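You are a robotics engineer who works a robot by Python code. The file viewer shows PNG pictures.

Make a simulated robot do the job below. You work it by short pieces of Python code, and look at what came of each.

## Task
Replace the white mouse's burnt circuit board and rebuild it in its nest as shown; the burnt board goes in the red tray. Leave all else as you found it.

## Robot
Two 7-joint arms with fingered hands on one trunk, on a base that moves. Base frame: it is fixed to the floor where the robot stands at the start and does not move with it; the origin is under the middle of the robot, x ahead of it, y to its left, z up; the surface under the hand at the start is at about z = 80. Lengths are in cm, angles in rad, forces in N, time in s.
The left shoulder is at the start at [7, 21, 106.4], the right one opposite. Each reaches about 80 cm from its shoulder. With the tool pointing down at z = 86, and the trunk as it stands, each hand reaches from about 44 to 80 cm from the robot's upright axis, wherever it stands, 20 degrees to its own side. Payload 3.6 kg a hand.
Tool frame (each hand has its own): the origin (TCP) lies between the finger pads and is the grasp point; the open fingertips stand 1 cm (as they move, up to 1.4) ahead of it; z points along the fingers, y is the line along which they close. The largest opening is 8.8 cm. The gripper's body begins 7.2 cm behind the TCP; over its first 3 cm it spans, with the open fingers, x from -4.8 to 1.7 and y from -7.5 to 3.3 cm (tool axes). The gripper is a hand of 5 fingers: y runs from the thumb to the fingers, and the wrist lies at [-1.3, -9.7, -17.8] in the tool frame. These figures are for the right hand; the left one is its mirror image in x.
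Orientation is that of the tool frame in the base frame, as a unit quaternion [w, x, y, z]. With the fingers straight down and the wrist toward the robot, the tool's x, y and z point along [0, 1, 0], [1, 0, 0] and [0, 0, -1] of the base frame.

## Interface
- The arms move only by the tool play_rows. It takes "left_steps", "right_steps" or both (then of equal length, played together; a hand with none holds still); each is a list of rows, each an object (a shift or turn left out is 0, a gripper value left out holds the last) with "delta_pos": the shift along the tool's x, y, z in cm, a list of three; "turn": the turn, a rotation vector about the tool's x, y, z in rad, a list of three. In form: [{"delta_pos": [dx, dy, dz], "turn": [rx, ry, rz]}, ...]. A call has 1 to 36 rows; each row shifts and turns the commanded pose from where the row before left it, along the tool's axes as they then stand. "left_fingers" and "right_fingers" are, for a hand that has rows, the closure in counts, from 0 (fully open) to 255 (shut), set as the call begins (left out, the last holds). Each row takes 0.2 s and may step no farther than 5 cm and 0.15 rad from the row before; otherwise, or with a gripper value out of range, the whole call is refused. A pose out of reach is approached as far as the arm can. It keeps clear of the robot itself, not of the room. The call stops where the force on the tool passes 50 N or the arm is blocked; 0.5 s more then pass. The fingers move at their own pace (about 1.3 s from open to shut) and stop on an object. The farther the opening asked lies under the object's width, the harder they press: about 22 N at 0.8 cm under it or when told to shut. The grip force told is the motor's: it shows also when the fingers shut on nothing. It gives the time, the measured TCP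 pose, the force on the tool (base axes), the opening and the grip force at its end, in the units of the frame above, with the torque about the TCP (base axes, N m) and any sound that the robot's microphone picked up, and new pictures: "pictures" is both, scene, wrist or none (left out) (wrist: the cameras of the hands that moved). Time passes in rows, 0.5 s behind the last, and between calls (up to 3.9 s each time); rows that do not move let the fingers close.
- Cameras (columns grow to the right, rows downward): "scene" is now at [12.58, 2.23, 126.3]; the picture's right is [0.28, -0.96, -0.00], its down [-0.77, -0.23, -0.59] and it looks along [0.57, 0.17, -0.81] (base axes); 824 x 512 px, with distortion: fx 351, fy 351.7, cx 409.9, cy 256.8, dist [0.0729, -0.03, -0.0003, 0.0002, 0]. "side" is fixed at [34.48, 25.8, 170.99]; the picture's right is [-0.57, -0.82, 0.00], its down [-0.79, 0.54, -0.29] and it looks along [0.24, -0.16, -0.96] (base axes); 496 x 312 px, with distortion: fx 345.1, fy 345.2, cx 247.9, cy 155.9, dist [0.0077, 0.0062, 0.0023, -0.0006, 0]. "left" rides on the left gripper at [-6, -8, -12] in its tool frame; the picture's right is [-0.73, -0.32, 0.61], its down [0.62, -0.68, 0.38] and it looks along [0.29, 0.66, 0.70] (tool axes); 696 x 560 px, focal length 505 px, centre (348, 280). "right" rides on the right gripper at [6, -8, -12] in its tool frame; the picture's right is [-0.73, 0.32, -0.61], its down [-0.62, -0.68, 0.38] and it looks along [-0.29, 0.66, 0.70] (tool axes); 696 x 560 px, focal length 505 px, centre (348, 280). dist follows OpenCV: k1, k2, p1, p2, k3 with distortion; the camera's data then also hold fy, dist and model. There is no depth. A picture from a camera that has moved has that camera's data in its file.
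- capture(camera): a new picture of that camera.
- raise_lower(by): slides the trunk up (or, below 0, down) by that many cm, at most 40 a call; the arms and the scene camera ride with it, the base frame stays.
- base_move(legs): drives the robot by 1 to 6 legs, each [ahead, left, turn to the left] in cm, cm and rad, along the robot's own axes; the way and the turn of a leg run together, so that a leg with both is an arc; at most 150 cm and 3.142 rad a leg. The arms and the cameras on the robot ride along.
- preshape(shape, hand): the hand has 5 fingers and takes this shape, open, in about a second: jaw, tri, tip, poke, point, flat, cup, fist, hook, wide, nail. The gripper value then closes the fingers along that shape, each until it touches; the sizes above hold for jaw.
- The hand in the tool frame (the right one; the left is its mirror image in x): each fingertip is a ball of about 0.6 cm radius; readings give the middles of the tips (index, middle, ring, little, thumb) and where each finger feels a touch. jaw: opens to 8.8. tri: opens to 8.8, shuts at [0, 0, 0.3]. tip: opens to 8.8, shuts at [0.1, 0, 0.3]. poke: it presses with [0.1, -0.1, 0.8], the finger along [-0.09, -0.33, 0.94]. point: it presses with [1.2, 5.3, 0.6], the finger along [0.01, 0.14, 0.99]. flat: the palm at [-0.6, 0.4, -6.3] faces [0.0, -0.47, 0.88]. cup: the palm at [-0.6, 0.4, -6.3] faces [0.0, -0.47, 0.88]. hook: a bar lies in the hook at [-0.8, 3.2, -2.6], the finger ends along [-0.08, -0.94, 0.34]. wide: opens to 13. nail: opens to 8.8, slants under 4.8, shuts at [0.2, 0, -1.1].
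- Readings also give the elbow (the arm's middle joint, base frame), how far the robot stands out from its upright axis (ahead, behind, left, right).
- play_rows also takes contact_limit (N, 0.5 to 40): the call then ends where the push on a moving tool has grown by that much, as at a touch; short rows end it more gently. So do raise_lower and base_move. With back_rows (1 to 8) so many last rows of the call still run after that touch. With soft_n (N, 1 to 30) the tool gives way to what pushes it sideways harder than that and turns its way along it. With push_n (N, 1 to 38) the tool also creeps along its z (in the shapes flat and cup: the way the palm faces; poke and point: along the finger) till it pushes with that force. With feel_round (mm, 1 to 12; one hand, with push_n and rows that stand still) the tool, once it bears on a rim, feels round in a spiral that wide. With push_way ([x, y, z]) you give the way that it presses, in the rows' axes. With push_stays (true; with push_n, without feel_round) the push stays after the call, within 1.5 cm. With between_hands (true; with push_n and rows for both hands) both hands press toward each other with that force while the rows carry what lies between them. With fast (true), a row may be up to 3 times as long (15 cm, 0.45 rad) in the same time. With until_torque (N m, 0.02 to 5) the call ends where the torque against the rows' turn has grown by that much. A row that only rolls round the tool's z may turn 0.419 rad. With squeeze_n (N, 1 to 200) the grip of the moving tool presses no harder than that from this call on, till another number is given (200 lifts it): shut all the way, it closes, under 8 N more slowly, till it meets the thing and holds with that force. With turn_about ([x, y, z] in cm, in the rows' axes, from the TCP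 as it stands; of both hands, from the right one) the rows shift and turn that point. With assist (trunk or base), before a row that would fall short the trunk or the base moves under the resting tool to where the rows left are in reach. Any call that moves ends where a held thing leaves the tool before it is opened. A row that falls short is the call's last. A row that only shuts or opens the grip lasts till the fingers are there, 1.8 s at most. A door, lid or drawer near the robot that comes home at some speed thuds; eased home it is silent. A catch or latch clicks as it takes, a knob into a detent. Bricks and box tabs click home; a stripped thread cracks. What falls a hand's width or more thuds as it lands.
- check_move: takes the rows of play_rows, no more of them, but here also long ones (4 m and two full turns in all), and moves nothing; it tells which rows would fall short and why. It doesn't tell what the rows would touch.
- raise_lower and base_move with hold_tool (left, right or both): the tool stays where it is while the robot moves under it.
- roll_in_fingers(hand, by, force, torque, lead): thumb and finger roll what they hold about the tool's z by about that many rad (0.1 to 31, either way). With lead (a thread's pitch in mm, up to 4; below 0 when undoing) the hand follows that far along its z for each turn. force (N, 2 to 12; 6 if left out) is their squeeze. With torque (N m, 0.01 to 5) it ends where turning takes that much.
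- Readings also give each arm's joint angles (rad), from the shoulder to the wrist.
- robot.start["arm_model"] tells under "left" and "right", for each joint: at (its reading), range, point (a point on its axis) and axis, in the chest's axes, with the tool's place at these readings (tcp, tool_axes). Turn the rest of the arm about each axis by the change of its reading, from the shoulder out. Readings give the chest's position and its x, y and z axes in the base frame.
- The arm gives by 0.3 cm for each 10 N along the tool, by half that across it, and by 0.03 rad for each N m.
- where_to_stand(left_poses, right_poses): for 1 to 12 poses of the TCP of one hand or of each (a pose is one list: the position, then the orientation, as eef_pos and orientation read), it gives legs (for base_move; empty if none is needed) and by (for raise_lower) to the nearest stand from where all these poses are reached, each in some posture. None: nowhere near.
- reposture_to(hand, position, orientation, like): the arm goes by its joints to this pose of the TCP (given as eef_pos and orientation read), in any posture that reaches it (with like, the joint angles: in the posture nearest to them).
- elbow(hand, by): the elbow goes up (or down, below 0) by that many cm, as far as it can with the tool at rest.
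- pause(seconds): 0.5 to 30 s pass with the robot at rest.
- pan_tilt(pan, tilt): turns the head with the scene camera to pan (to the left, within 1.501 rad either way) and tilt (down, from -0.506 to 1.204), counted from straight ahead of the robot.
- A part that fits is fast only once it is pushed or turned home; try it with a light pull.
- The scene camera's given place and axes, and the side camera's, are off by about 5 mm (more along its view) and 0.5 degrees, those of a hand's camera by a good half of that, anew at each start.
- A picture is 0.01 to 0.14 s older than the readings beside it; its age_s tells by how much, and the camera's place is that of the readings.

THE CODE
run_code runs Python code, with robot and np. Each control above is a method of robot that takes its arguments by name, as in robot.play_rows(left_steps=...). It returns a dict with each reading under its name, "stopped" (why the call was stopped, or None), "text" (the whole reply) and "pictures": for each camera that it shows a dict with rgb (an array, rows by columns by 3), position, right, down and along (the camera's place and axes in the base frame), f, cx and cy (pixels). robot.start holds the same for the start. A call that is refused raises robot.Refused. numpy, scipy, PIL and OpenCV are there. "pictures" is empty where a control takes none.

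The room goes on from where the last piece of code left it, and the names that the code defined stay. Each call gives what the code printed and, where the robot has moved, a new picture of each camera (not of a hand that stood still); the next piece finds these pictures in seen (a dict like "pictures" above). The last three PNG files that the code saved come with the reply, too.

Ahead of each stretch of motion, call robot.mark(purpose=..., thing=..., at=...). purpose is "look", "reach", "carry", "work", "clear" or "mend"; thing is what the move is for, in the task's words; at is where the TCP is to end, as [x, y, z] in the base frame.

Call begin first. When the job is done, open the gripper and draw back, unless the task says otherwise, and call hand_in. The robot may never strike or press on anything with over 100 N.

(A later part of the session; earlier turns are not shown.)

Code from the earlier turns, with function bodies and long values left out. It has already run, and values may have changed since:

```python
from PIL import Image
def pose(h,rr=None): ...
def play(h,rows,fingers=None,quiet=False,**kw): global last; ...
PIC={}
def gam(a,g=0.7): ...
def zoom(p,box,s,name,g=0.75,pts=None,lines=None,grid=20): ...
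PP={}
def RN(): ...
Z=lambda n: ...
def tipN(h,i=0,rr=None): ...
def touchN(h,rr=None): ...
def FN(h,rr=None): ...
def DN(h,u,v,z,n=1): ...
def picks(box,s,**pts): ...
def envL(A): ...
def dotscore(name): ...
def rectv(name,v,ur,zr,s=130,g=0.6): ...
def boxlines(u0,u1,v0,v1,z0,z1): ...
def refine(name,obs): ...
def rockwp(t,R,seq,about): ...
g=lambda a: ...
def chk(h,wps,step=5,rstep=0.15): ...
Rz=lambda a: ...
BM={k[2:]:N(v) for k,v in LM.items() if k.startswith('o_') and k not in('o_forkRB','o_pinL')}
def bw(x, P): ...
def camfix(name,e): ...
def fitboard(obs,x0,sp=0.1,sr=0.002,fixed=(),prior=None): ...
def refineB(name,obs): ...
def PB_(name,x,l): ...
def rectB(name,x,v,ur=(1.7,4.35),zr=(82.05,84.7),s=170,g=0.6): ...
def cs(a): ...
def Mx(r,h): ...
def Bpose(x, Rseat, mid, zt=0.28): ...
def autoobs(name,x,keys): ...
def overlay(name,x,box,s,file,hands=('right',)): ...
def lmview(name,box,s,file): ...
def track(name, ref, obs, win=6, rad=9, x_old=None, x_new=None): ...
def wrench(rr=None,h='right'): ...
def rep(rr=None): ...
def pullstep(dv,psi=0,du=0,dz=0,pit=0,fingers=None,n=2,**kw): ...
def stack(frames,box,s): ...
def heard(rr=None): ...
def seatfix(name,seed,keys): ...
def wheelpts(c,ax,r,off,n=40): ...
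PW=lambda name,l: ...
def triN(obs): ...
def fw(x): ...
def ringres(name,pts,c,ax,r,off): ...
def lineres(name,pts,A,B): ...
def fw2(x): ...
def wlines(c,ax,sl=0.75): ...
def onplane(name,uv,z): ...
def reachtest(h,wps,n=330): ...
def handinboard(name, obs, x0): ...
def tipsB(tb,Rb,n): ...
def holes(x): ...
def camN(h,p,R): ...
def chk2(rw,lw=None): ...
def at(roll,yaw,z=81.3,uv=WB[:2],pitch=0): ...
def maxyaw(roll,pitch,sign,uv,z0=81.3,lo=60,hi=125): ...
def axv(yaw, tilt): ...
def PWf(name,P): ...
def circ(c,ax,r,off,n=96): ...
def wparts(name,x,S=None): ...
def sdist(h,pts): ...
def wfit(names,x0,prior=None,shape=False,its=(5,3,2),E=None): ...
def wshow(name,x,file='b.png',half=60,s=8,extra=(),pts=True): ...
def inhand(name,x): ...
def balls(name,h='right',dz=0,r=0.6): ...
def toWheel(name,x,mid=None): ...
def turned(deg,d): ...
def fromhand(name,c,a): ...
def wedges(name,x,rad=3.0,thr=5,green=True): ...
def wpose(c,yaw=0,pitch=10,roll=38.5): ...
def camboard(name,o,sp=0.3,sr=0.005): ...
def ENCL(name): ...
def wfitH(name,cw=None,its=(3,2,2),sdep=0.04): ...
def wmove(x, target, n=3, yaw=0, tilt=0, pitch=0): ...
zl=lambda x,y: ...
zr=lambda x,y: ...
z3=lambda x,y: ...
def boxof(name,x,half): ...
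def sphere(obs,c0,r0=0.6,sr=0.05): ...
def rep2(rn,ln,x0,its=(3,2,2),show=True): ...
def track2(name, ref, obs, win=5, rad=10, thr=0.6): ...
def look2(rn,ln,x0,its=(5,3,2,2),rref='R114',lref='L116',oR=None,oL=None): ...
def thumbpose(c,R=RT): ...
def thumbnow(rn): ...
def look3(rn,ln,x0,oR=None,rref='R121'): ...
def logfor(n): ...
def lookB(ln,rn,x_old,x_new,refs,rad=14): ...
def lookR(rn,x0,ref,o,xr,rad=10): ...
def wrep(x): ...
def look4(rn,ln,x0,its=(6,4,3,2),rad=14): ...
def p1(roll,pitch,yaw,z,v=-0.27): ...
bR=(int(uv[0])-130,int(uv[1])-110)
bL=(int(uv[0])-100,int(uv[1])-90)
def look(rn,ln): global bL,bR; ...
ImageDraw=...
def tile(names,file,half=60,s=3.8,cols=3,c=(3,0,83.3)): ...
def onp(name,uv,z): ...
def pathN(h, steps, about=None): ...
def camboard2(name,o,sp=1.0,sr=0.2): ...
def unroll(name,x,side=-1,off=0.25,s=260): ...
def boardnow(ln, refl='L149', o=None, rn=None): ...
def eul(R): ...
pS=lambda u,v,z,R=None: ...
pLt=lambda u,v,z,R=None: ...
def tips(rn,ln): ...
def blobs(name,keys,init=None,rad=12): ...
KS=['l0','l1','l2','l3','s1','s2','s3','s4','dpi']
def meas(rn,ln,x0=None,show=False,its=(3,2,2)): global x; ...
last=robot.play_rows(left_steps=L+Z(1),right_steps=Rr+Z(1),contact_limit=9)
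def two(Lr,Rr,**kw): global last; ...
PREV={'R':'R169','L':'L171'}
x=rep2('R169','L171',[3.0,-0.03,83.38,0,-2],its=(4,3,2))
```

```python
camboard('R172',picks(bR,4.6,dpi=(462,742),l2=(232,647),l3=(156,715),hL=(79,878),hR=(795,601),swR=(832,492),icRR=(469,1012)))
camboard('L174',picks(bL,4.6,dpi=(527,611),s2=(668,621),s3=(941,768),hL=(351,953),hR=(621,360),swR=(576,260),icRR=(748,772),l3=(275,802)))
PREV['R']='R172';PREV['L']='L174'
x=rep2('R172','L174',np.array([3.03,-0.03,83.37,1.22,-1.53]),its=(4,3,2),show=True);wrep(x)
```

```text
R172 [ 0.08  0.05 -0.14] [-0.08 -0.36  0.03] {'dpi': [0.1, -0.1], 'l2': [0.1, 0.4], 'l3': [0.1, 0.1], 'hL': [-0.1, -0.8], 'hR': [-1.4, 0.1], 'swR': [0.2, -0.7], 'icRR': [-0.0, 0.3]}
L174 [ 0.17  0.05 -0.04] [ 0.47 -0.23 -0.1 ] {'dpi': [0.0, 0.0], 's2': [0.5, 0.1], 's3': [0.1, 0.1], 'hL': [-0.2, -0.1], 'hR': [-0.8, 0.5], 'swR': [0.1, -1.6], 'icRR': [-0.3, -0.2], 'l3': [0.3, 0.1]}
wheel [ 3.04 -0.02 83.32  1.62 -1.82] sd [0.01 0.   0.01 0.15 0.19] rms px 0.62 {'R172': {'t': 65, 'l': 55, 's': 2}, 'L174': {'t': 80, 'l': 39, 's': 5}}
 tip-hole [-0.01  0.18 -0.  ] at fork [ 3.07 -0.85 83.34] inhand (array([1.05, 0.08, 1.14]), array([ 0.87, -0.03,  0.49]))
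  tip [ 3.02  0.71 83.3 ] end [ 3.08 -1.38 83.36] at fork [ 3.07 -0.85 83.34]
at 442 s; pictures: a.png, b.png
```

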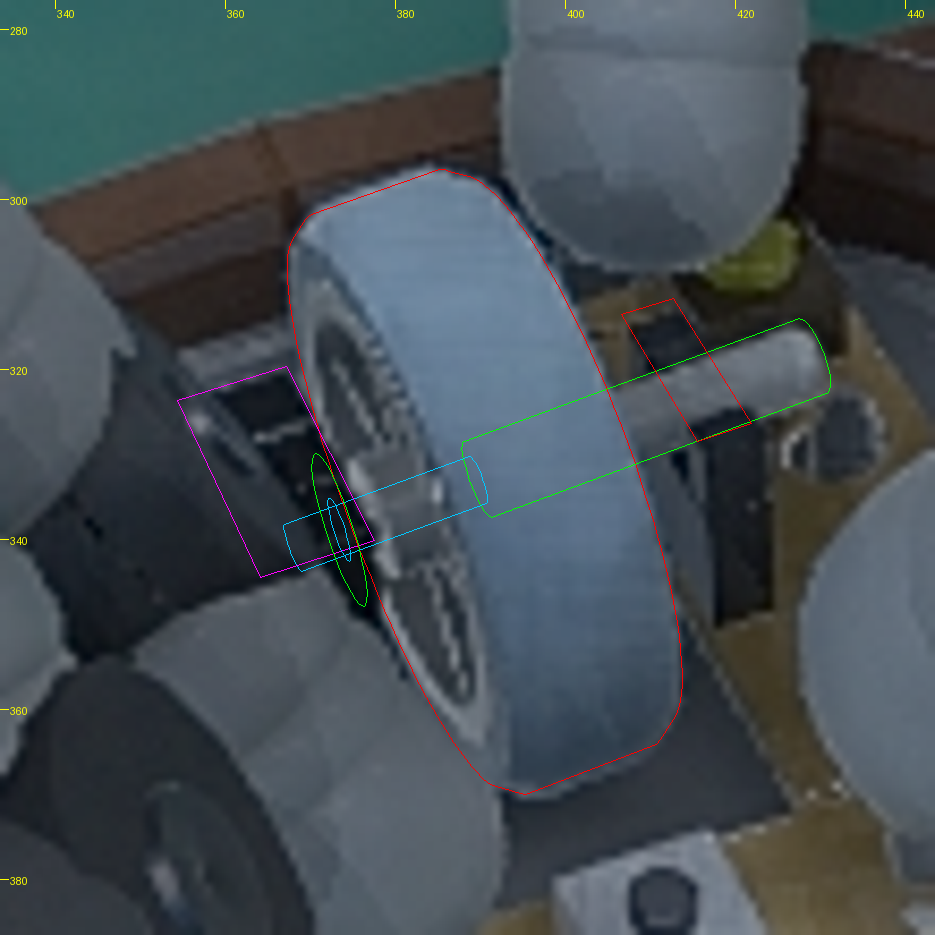

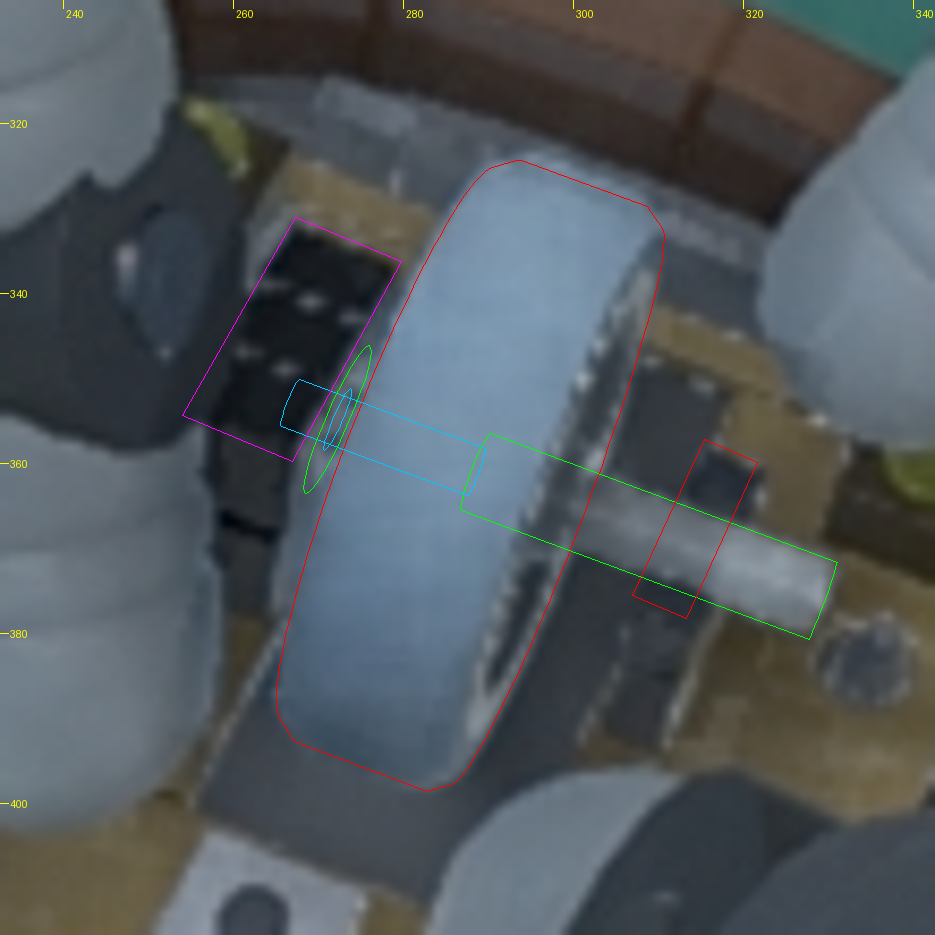

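```python
x_base=x.copy()
play('left',pathN('left',[((0.03,-0.1,0.17),(0,0,0),2),((0.08,-0.42,0.19),(0,0,0),4)])+Z(2),quiet=True)
print(FN('left').round(1),touchN('left'),tipN('left').round(2),last['stopped'],[l for l in last['text'].split('\n') if 'heard' in l])
b0=bR
look('R173','L175')
A=zoom(PIC['R172'],(*b0,b0[0]+220,b0[1]+220),4.6,'c.png')
```

```text
[-2.7  3.3  2. ] [(0, [2.57, 1.04, 83.63], [0.83, 0.04, 0.34])] [ 1.74  1.   83.29] None []
(162, 257) (292, 253)
at 444 s; pictures: scene, left, side, a.png, b.png, c.png
```

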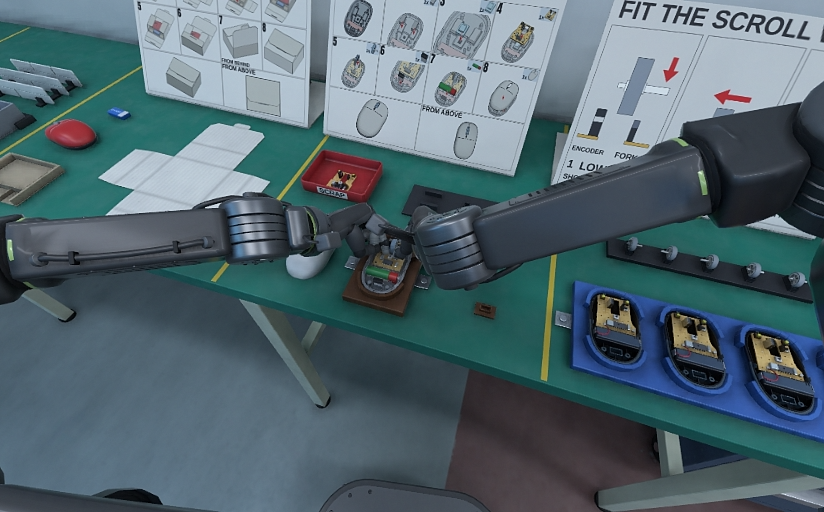

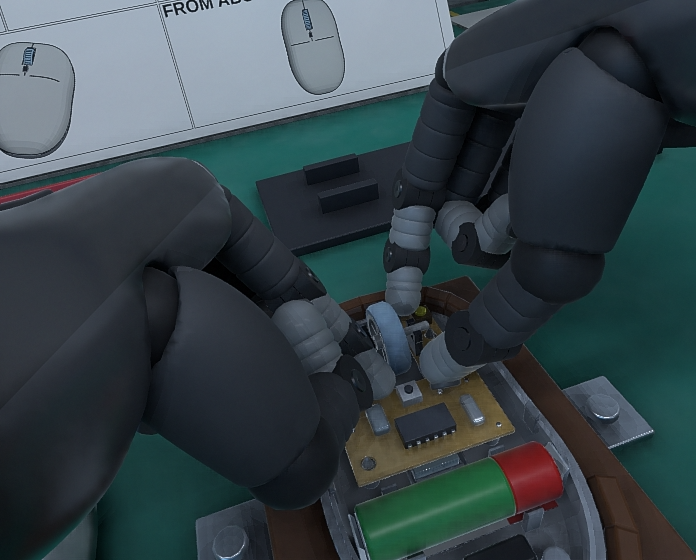

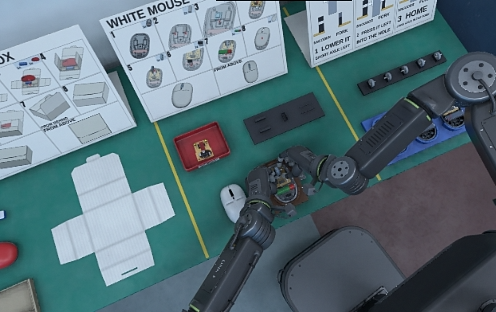

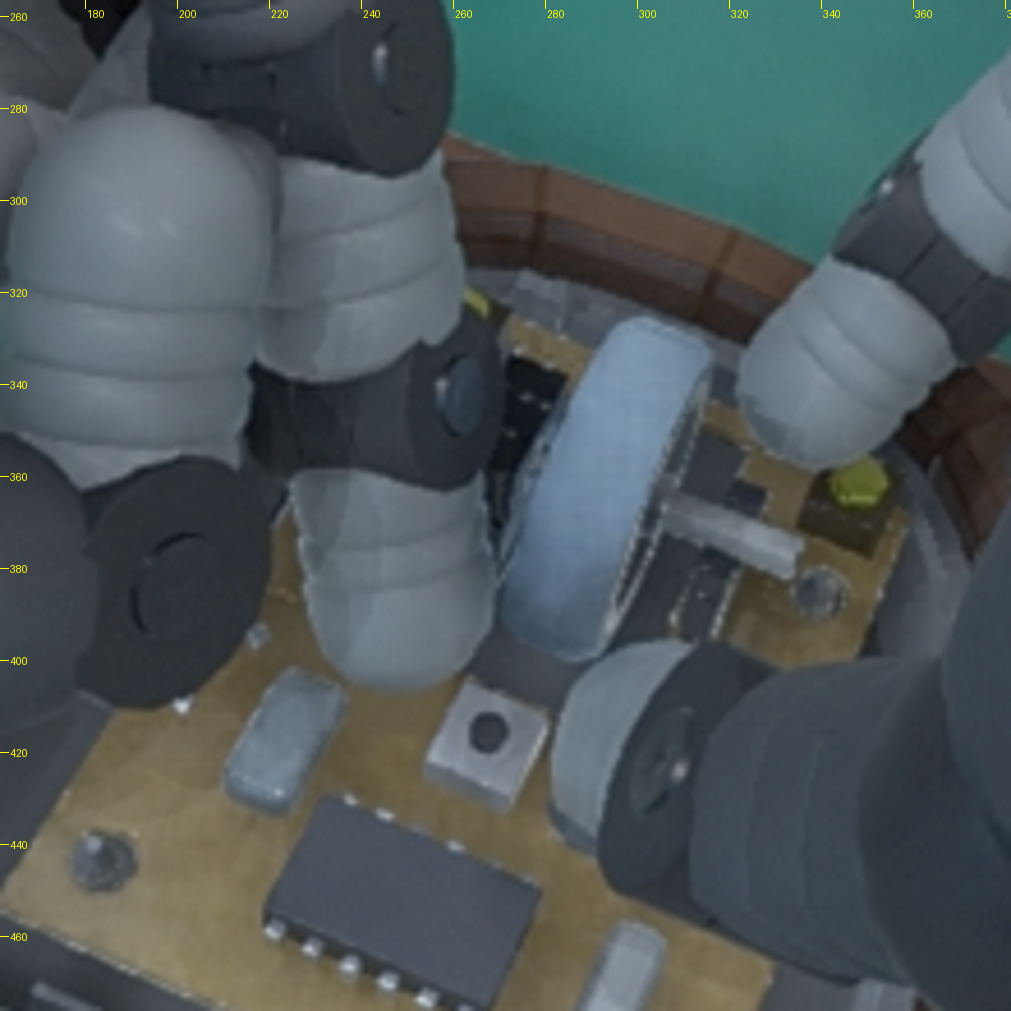

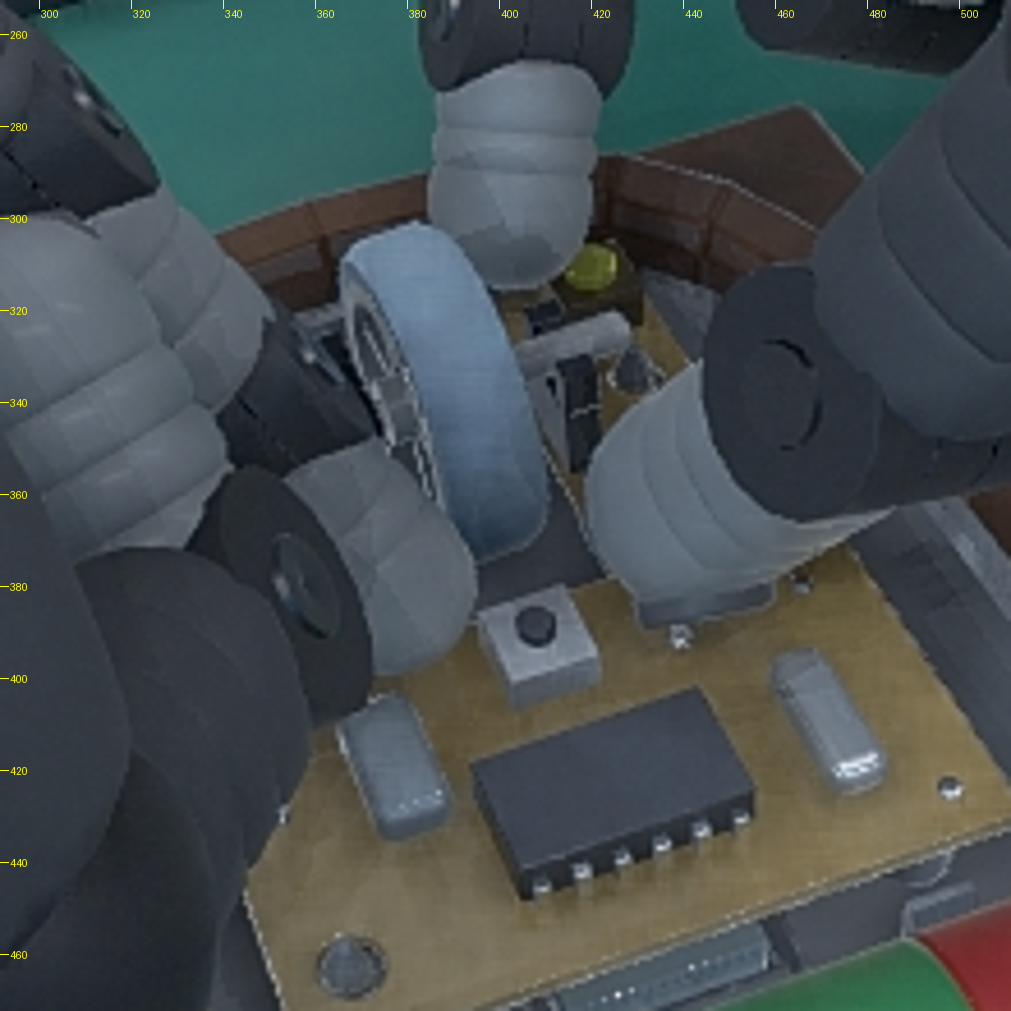

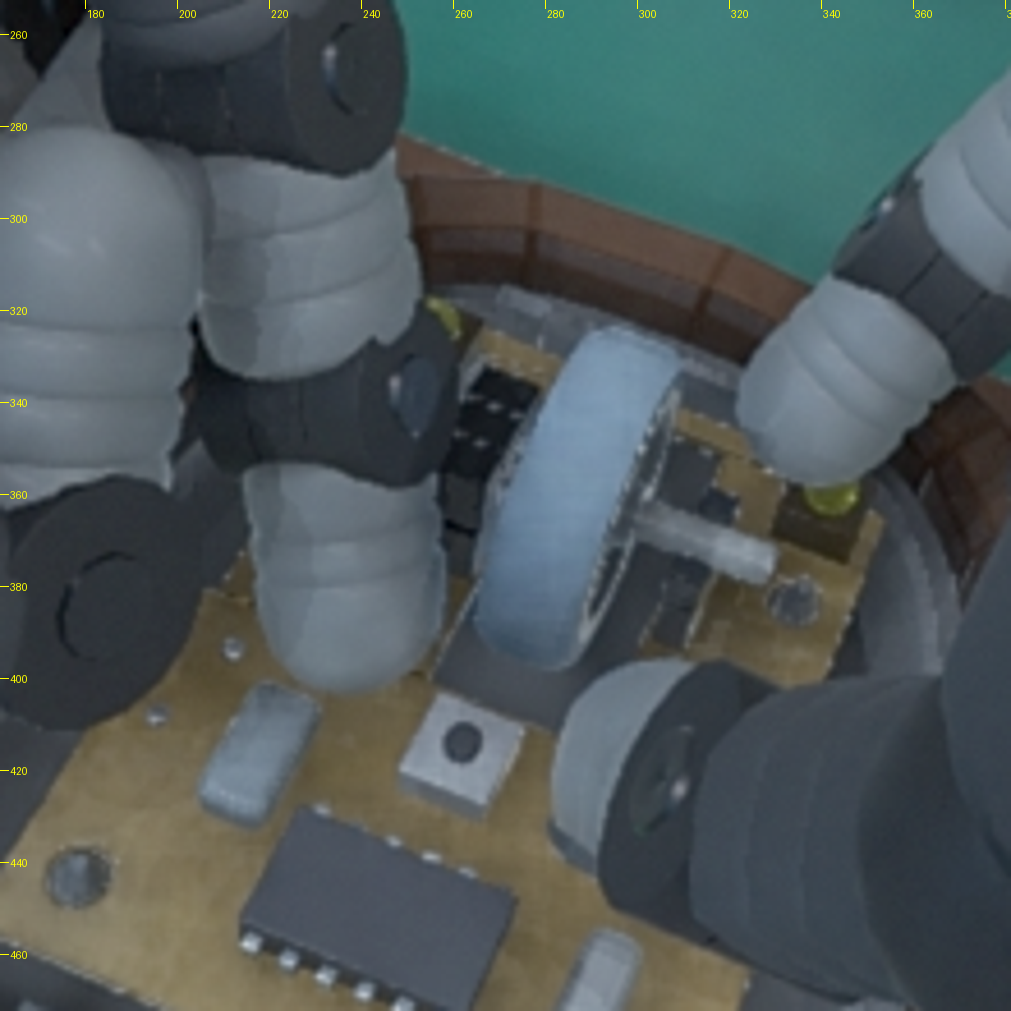

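```python
c=tipN('left');rows=pathN('left',[((-0.03,0.0,0.08),(0,-13,0),3),((0.0,-0.3,0.08),(0,-13,0),4)],about=(1.78,1.0,83.27))
print(robot.check_move(left_steps=rows)['text'][:300])
```

```text
every row is in reach
left fingertips at the last pose, as now bent (base frame): [[46.5, 7.9, 83.3], [46.6, 11.0, 85.8], [46.6, 12.5, 85.5], [46.8, 13.7, 85.3], [46.2, 9.7, 86.1]]
at 444 s; pictures: scene, side
```

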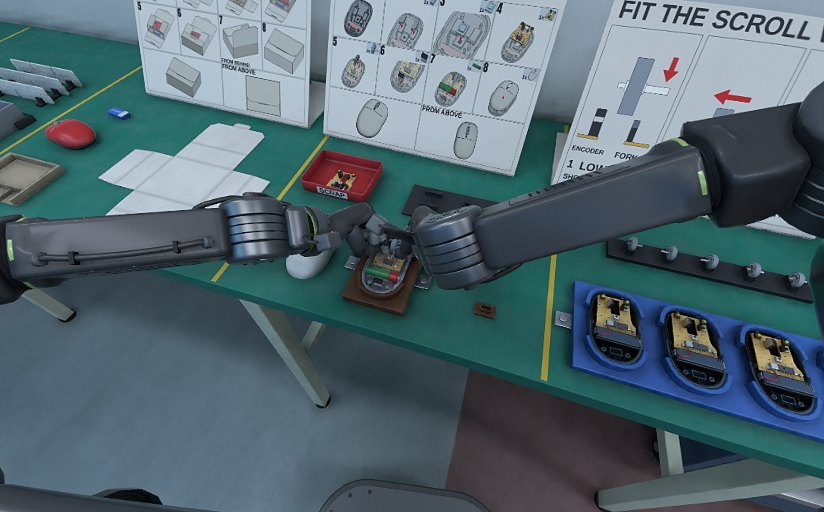

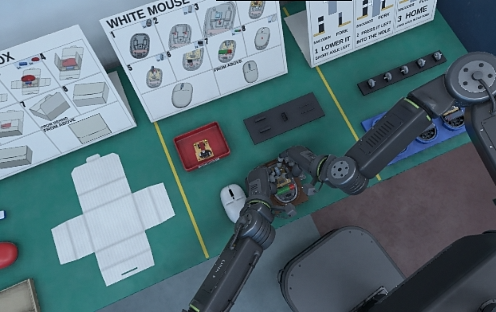

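```python
play('left',pathN('left',[((-0.03,0.03,0.1),(0,-13,0),4)],about=(1.78,1.0,83.27)),quiet=True)
print(FN('left').round(1),touchN('left'),tipN('left').round(2),last['stopped'])
look('R174','L176')
```

```text
[-1.7  0.2  0.2] [(0, [2.67, 1.16, 83.78], [0.7, 0.32, 0.33])] [ 1.98  0.84 83.45] None
(160, 257) (288, 262)
at 445 s; pictures: scene, left, side, a.png, b.png
```

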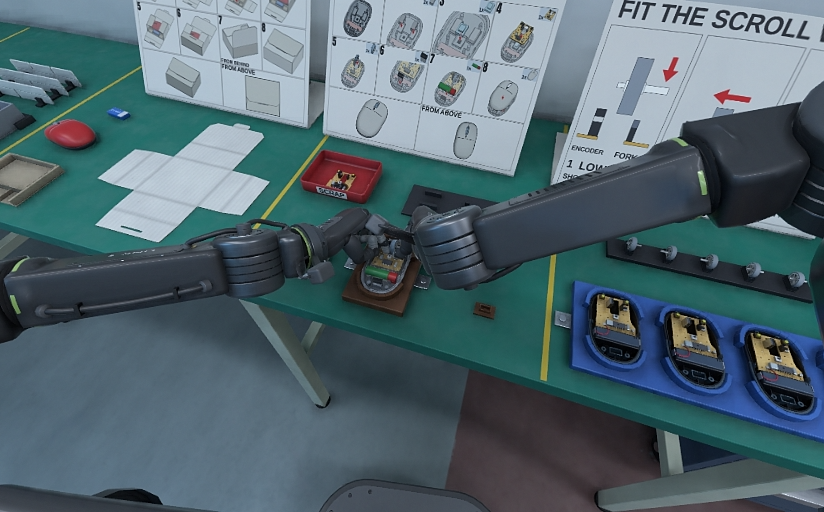

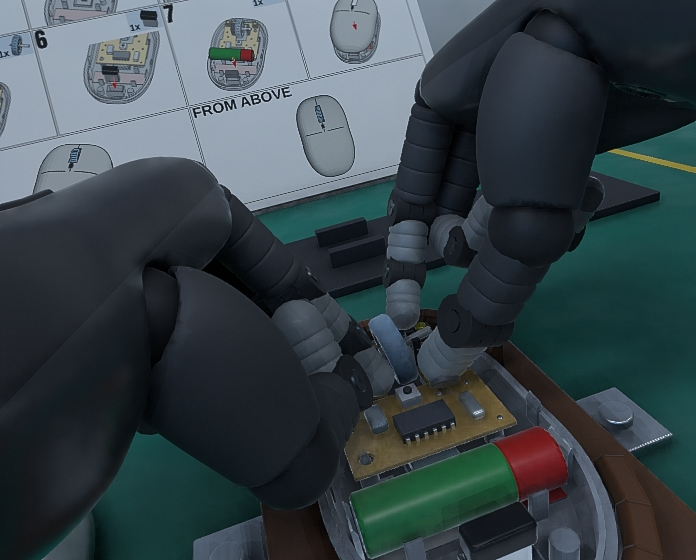

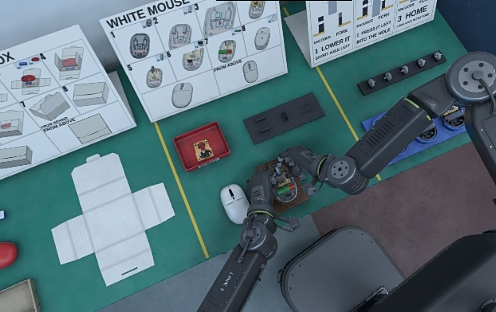

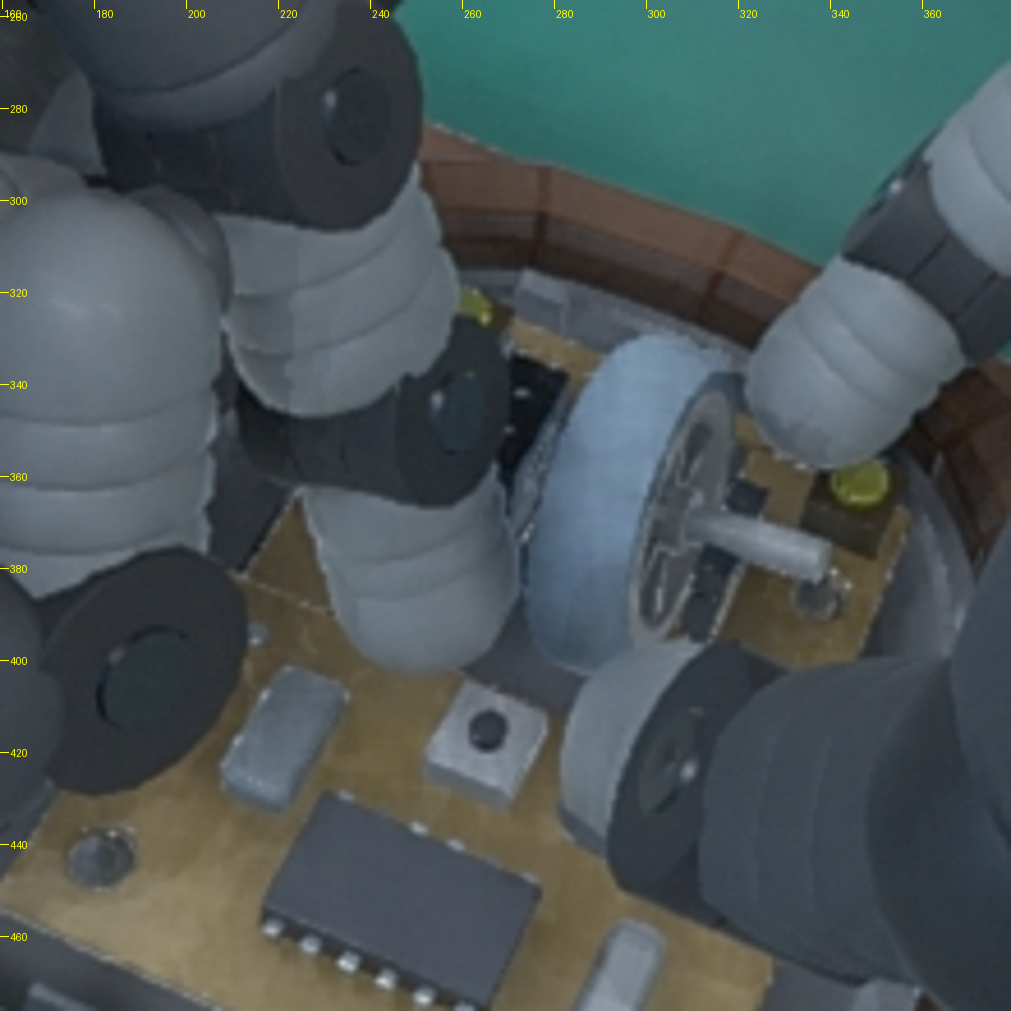

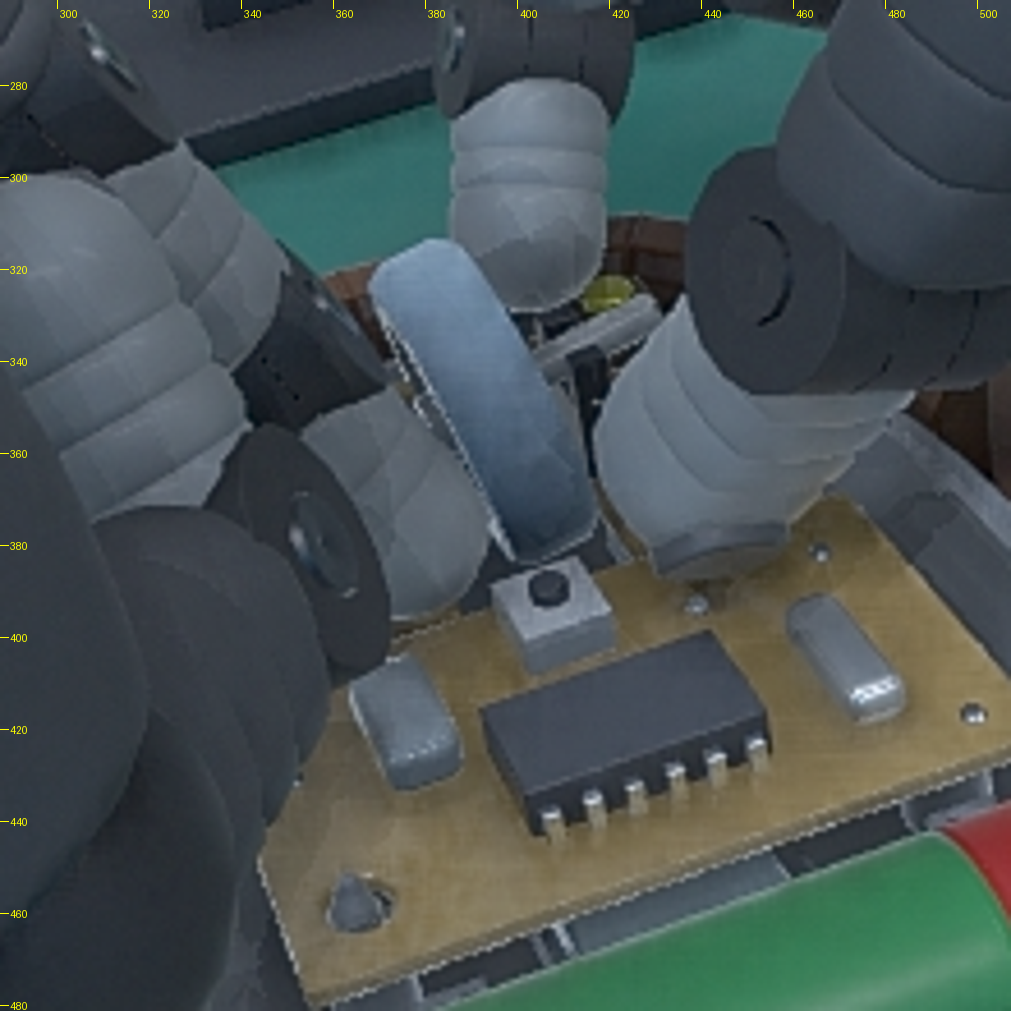

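```python
def safe_tile(names,file,**kw):
    names=[n for n in names if n in PIC]
    for n in names:
        if n not in PP: PP[n]=np.zeros(6)
    tile(names,file,**kw)
safe_tile(['R%d'%i for i in range(18,68,2)],'a.png',half=55,s=1.9,cols=5)
safe_tile(['R%d'%i for i in range(68,118,2)],'b.png',half=55,s=1.9,cols=5)
safe_tile(['L%d'%i for i in range(18,118,4)],'c.png',half=55,s=1.9,cols=5)
```

```text
at 445 s; pictures: a.png, b.png, c.png
```

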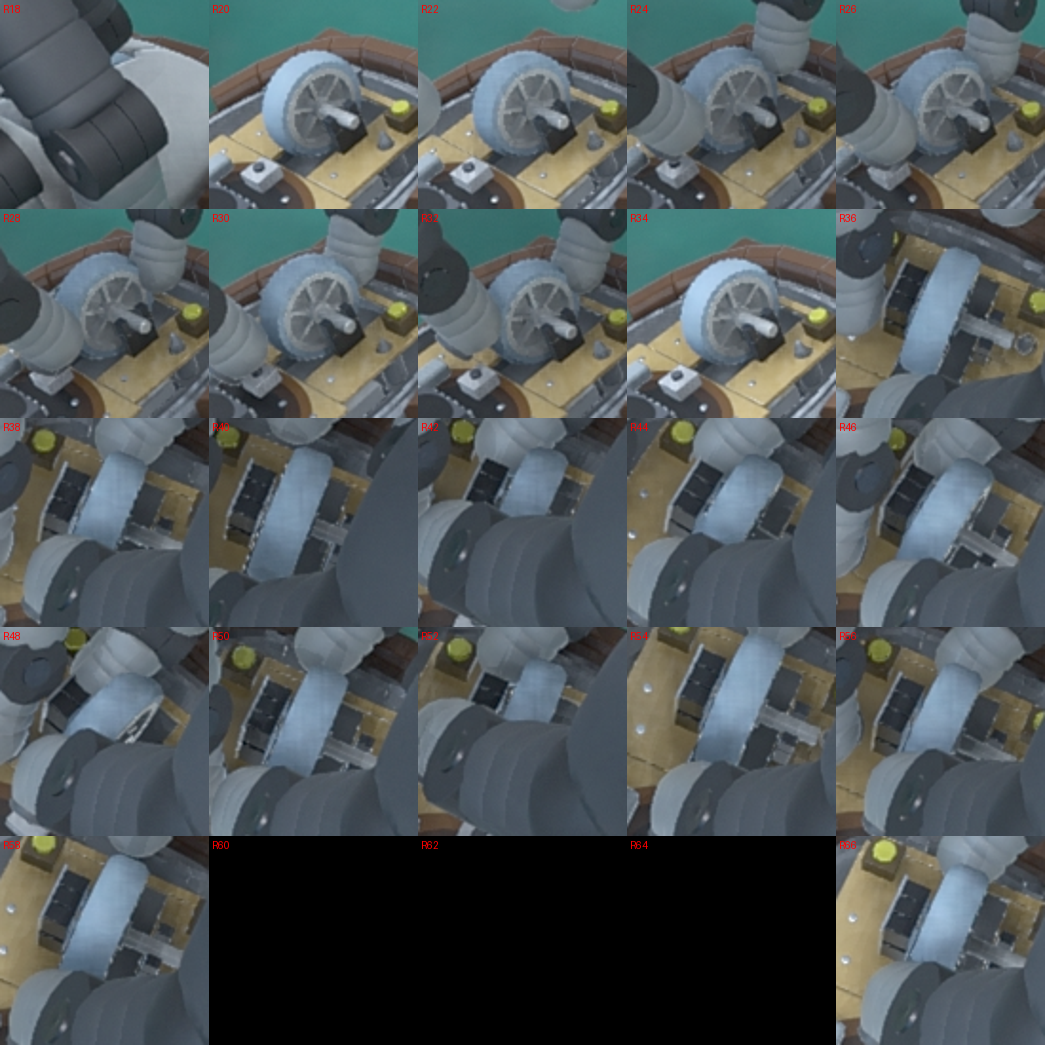

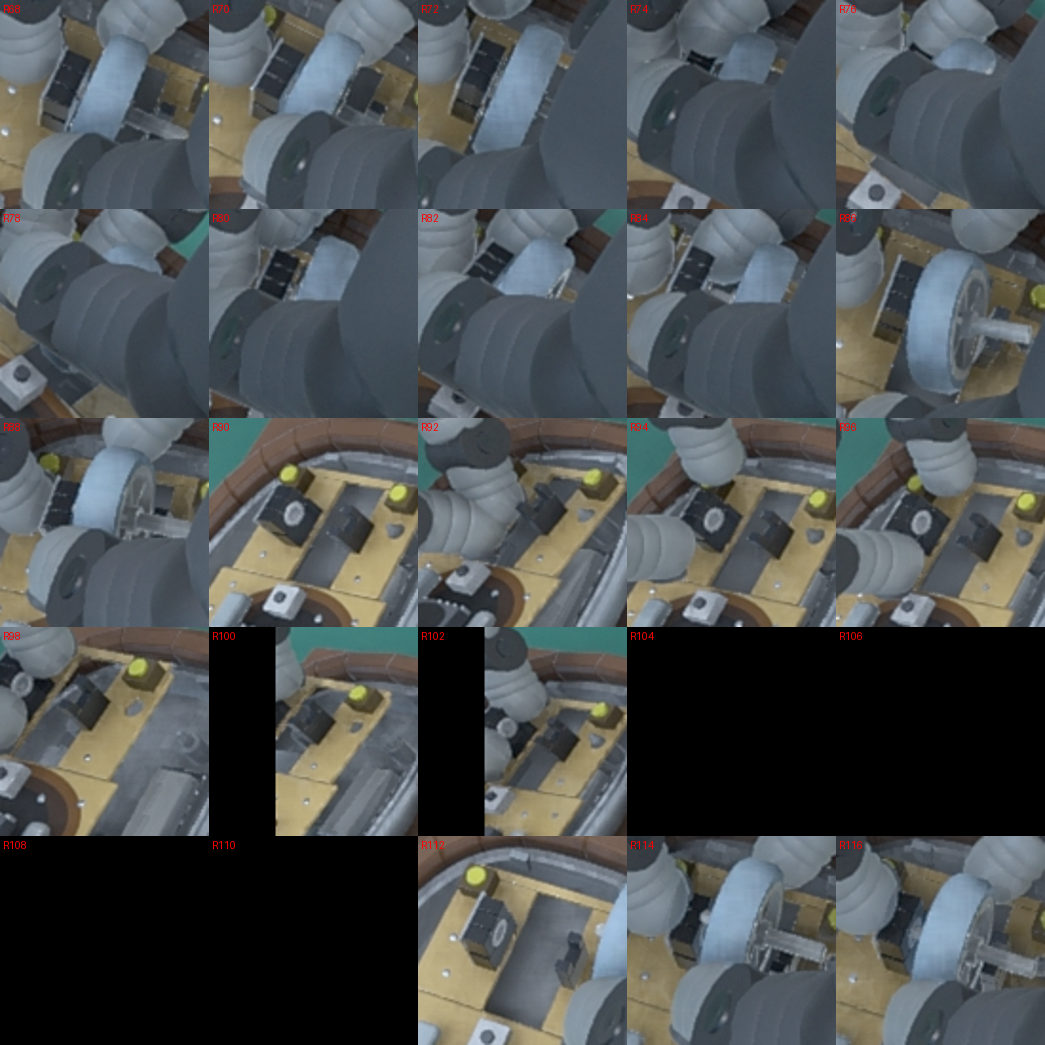

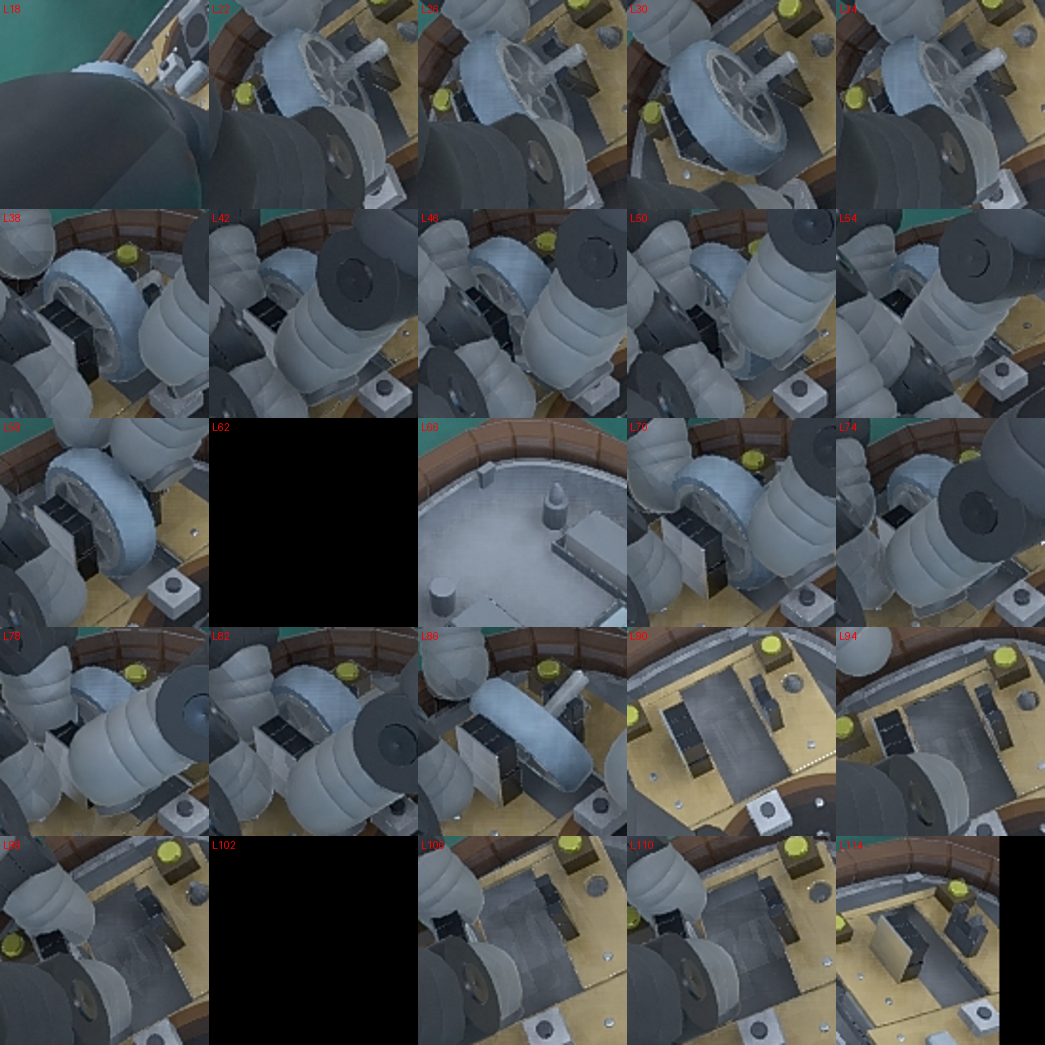

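```python
safe_tile(['R89','R90','R91','R93','R94','R95','R111','R112','R113'],'a.png',half=22,s=7.8,cols=3,c=(3.04,0.53,83.3))
safe_tile(['L%d'%i for i in range(111,136)],'b.png',half=55,s=1.9,cols=5)
safe_tile(['L%d'%i for i in range(136,176)],'c.png',half=45,s=1.7,cols=7)
```

```text
at 445 s; pictures: a.png, b.png, c.png
```

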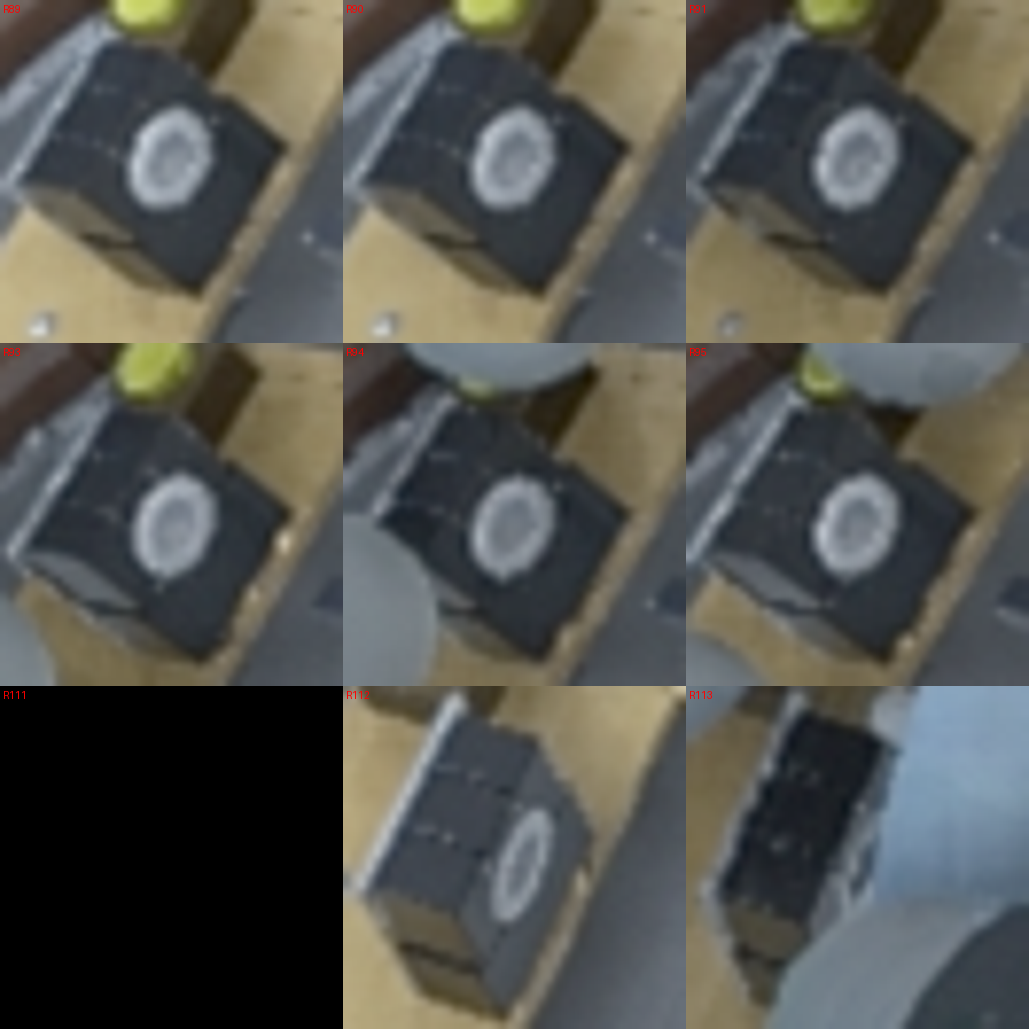

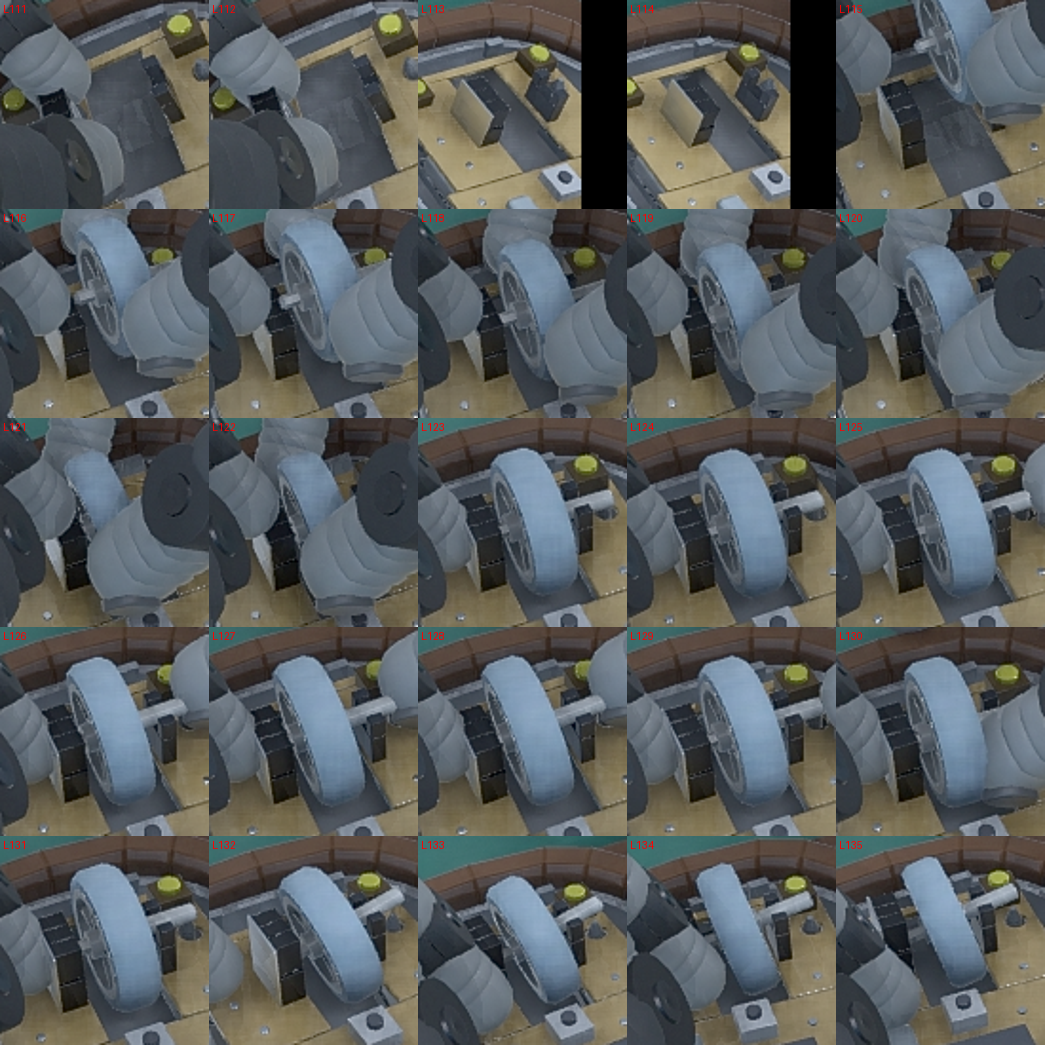

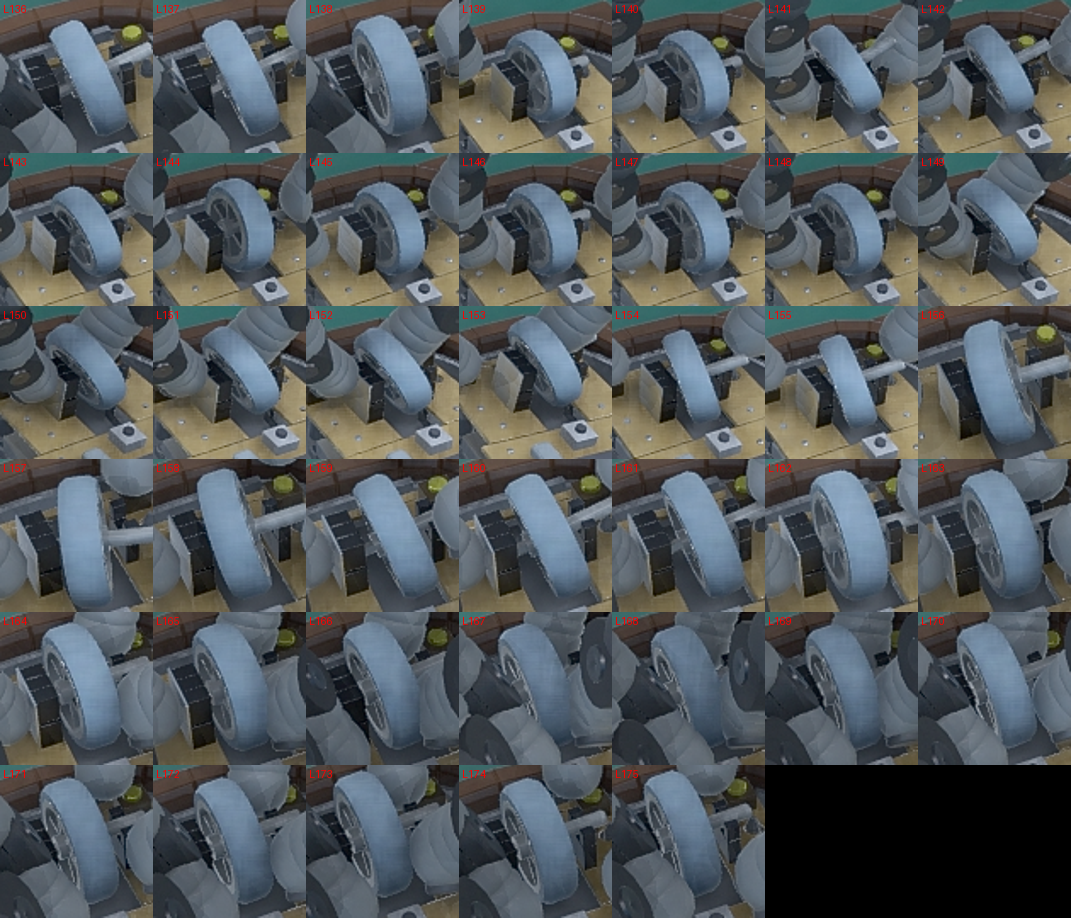

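```python
ims=[]
for k,c in (('L115',(3.04,0.1,84.9)),('L116',(3.04,0.3,84.2)),('L117',(3.04,0.3,84.2)),('L118',(3.04,0.3,83.8)),('L123',(3.04,0.4,83.3)),('L174',(3.04,0.4,83.3))):
    uv=PWf(k,[c])[0];b=(int(uv[0])-25,int(uv[1])-25,int(uv[0])+25,int(uv[1])+25)
    im=Image.fromarray(gam(PIC[k]['rgb'],0.7)).crop(b).resize((350,350),Image.BICUBIC);ImageDraw.Draw(im).text((3,3),k,fill=(255,0,0));ims.append(im)
M=Image.new('RGB',(1050,700))
for i,im in enumerate(ims): M.paste(im,((i%3)*350,(i//3)*350))
M.save('a.png')
ims=[]
for k in ['S0','S1','S3','S4','S5','S6','S9','S11']:
    ims.append(Image.fromarray(PIC[k]['rgb']).resize((520,323)));ImageDraw.Draw(ims[-1]).text((3,3),k,fill=(255,0,0))
M=Image.new('RGB',(1040,323*4))
for i,im in enumerate(ims): M.paste(im,((i%2)*520,(i//2)*323))
M.save('b.png')
```

```text
at 445 s; pictures: a.png, b.png
```

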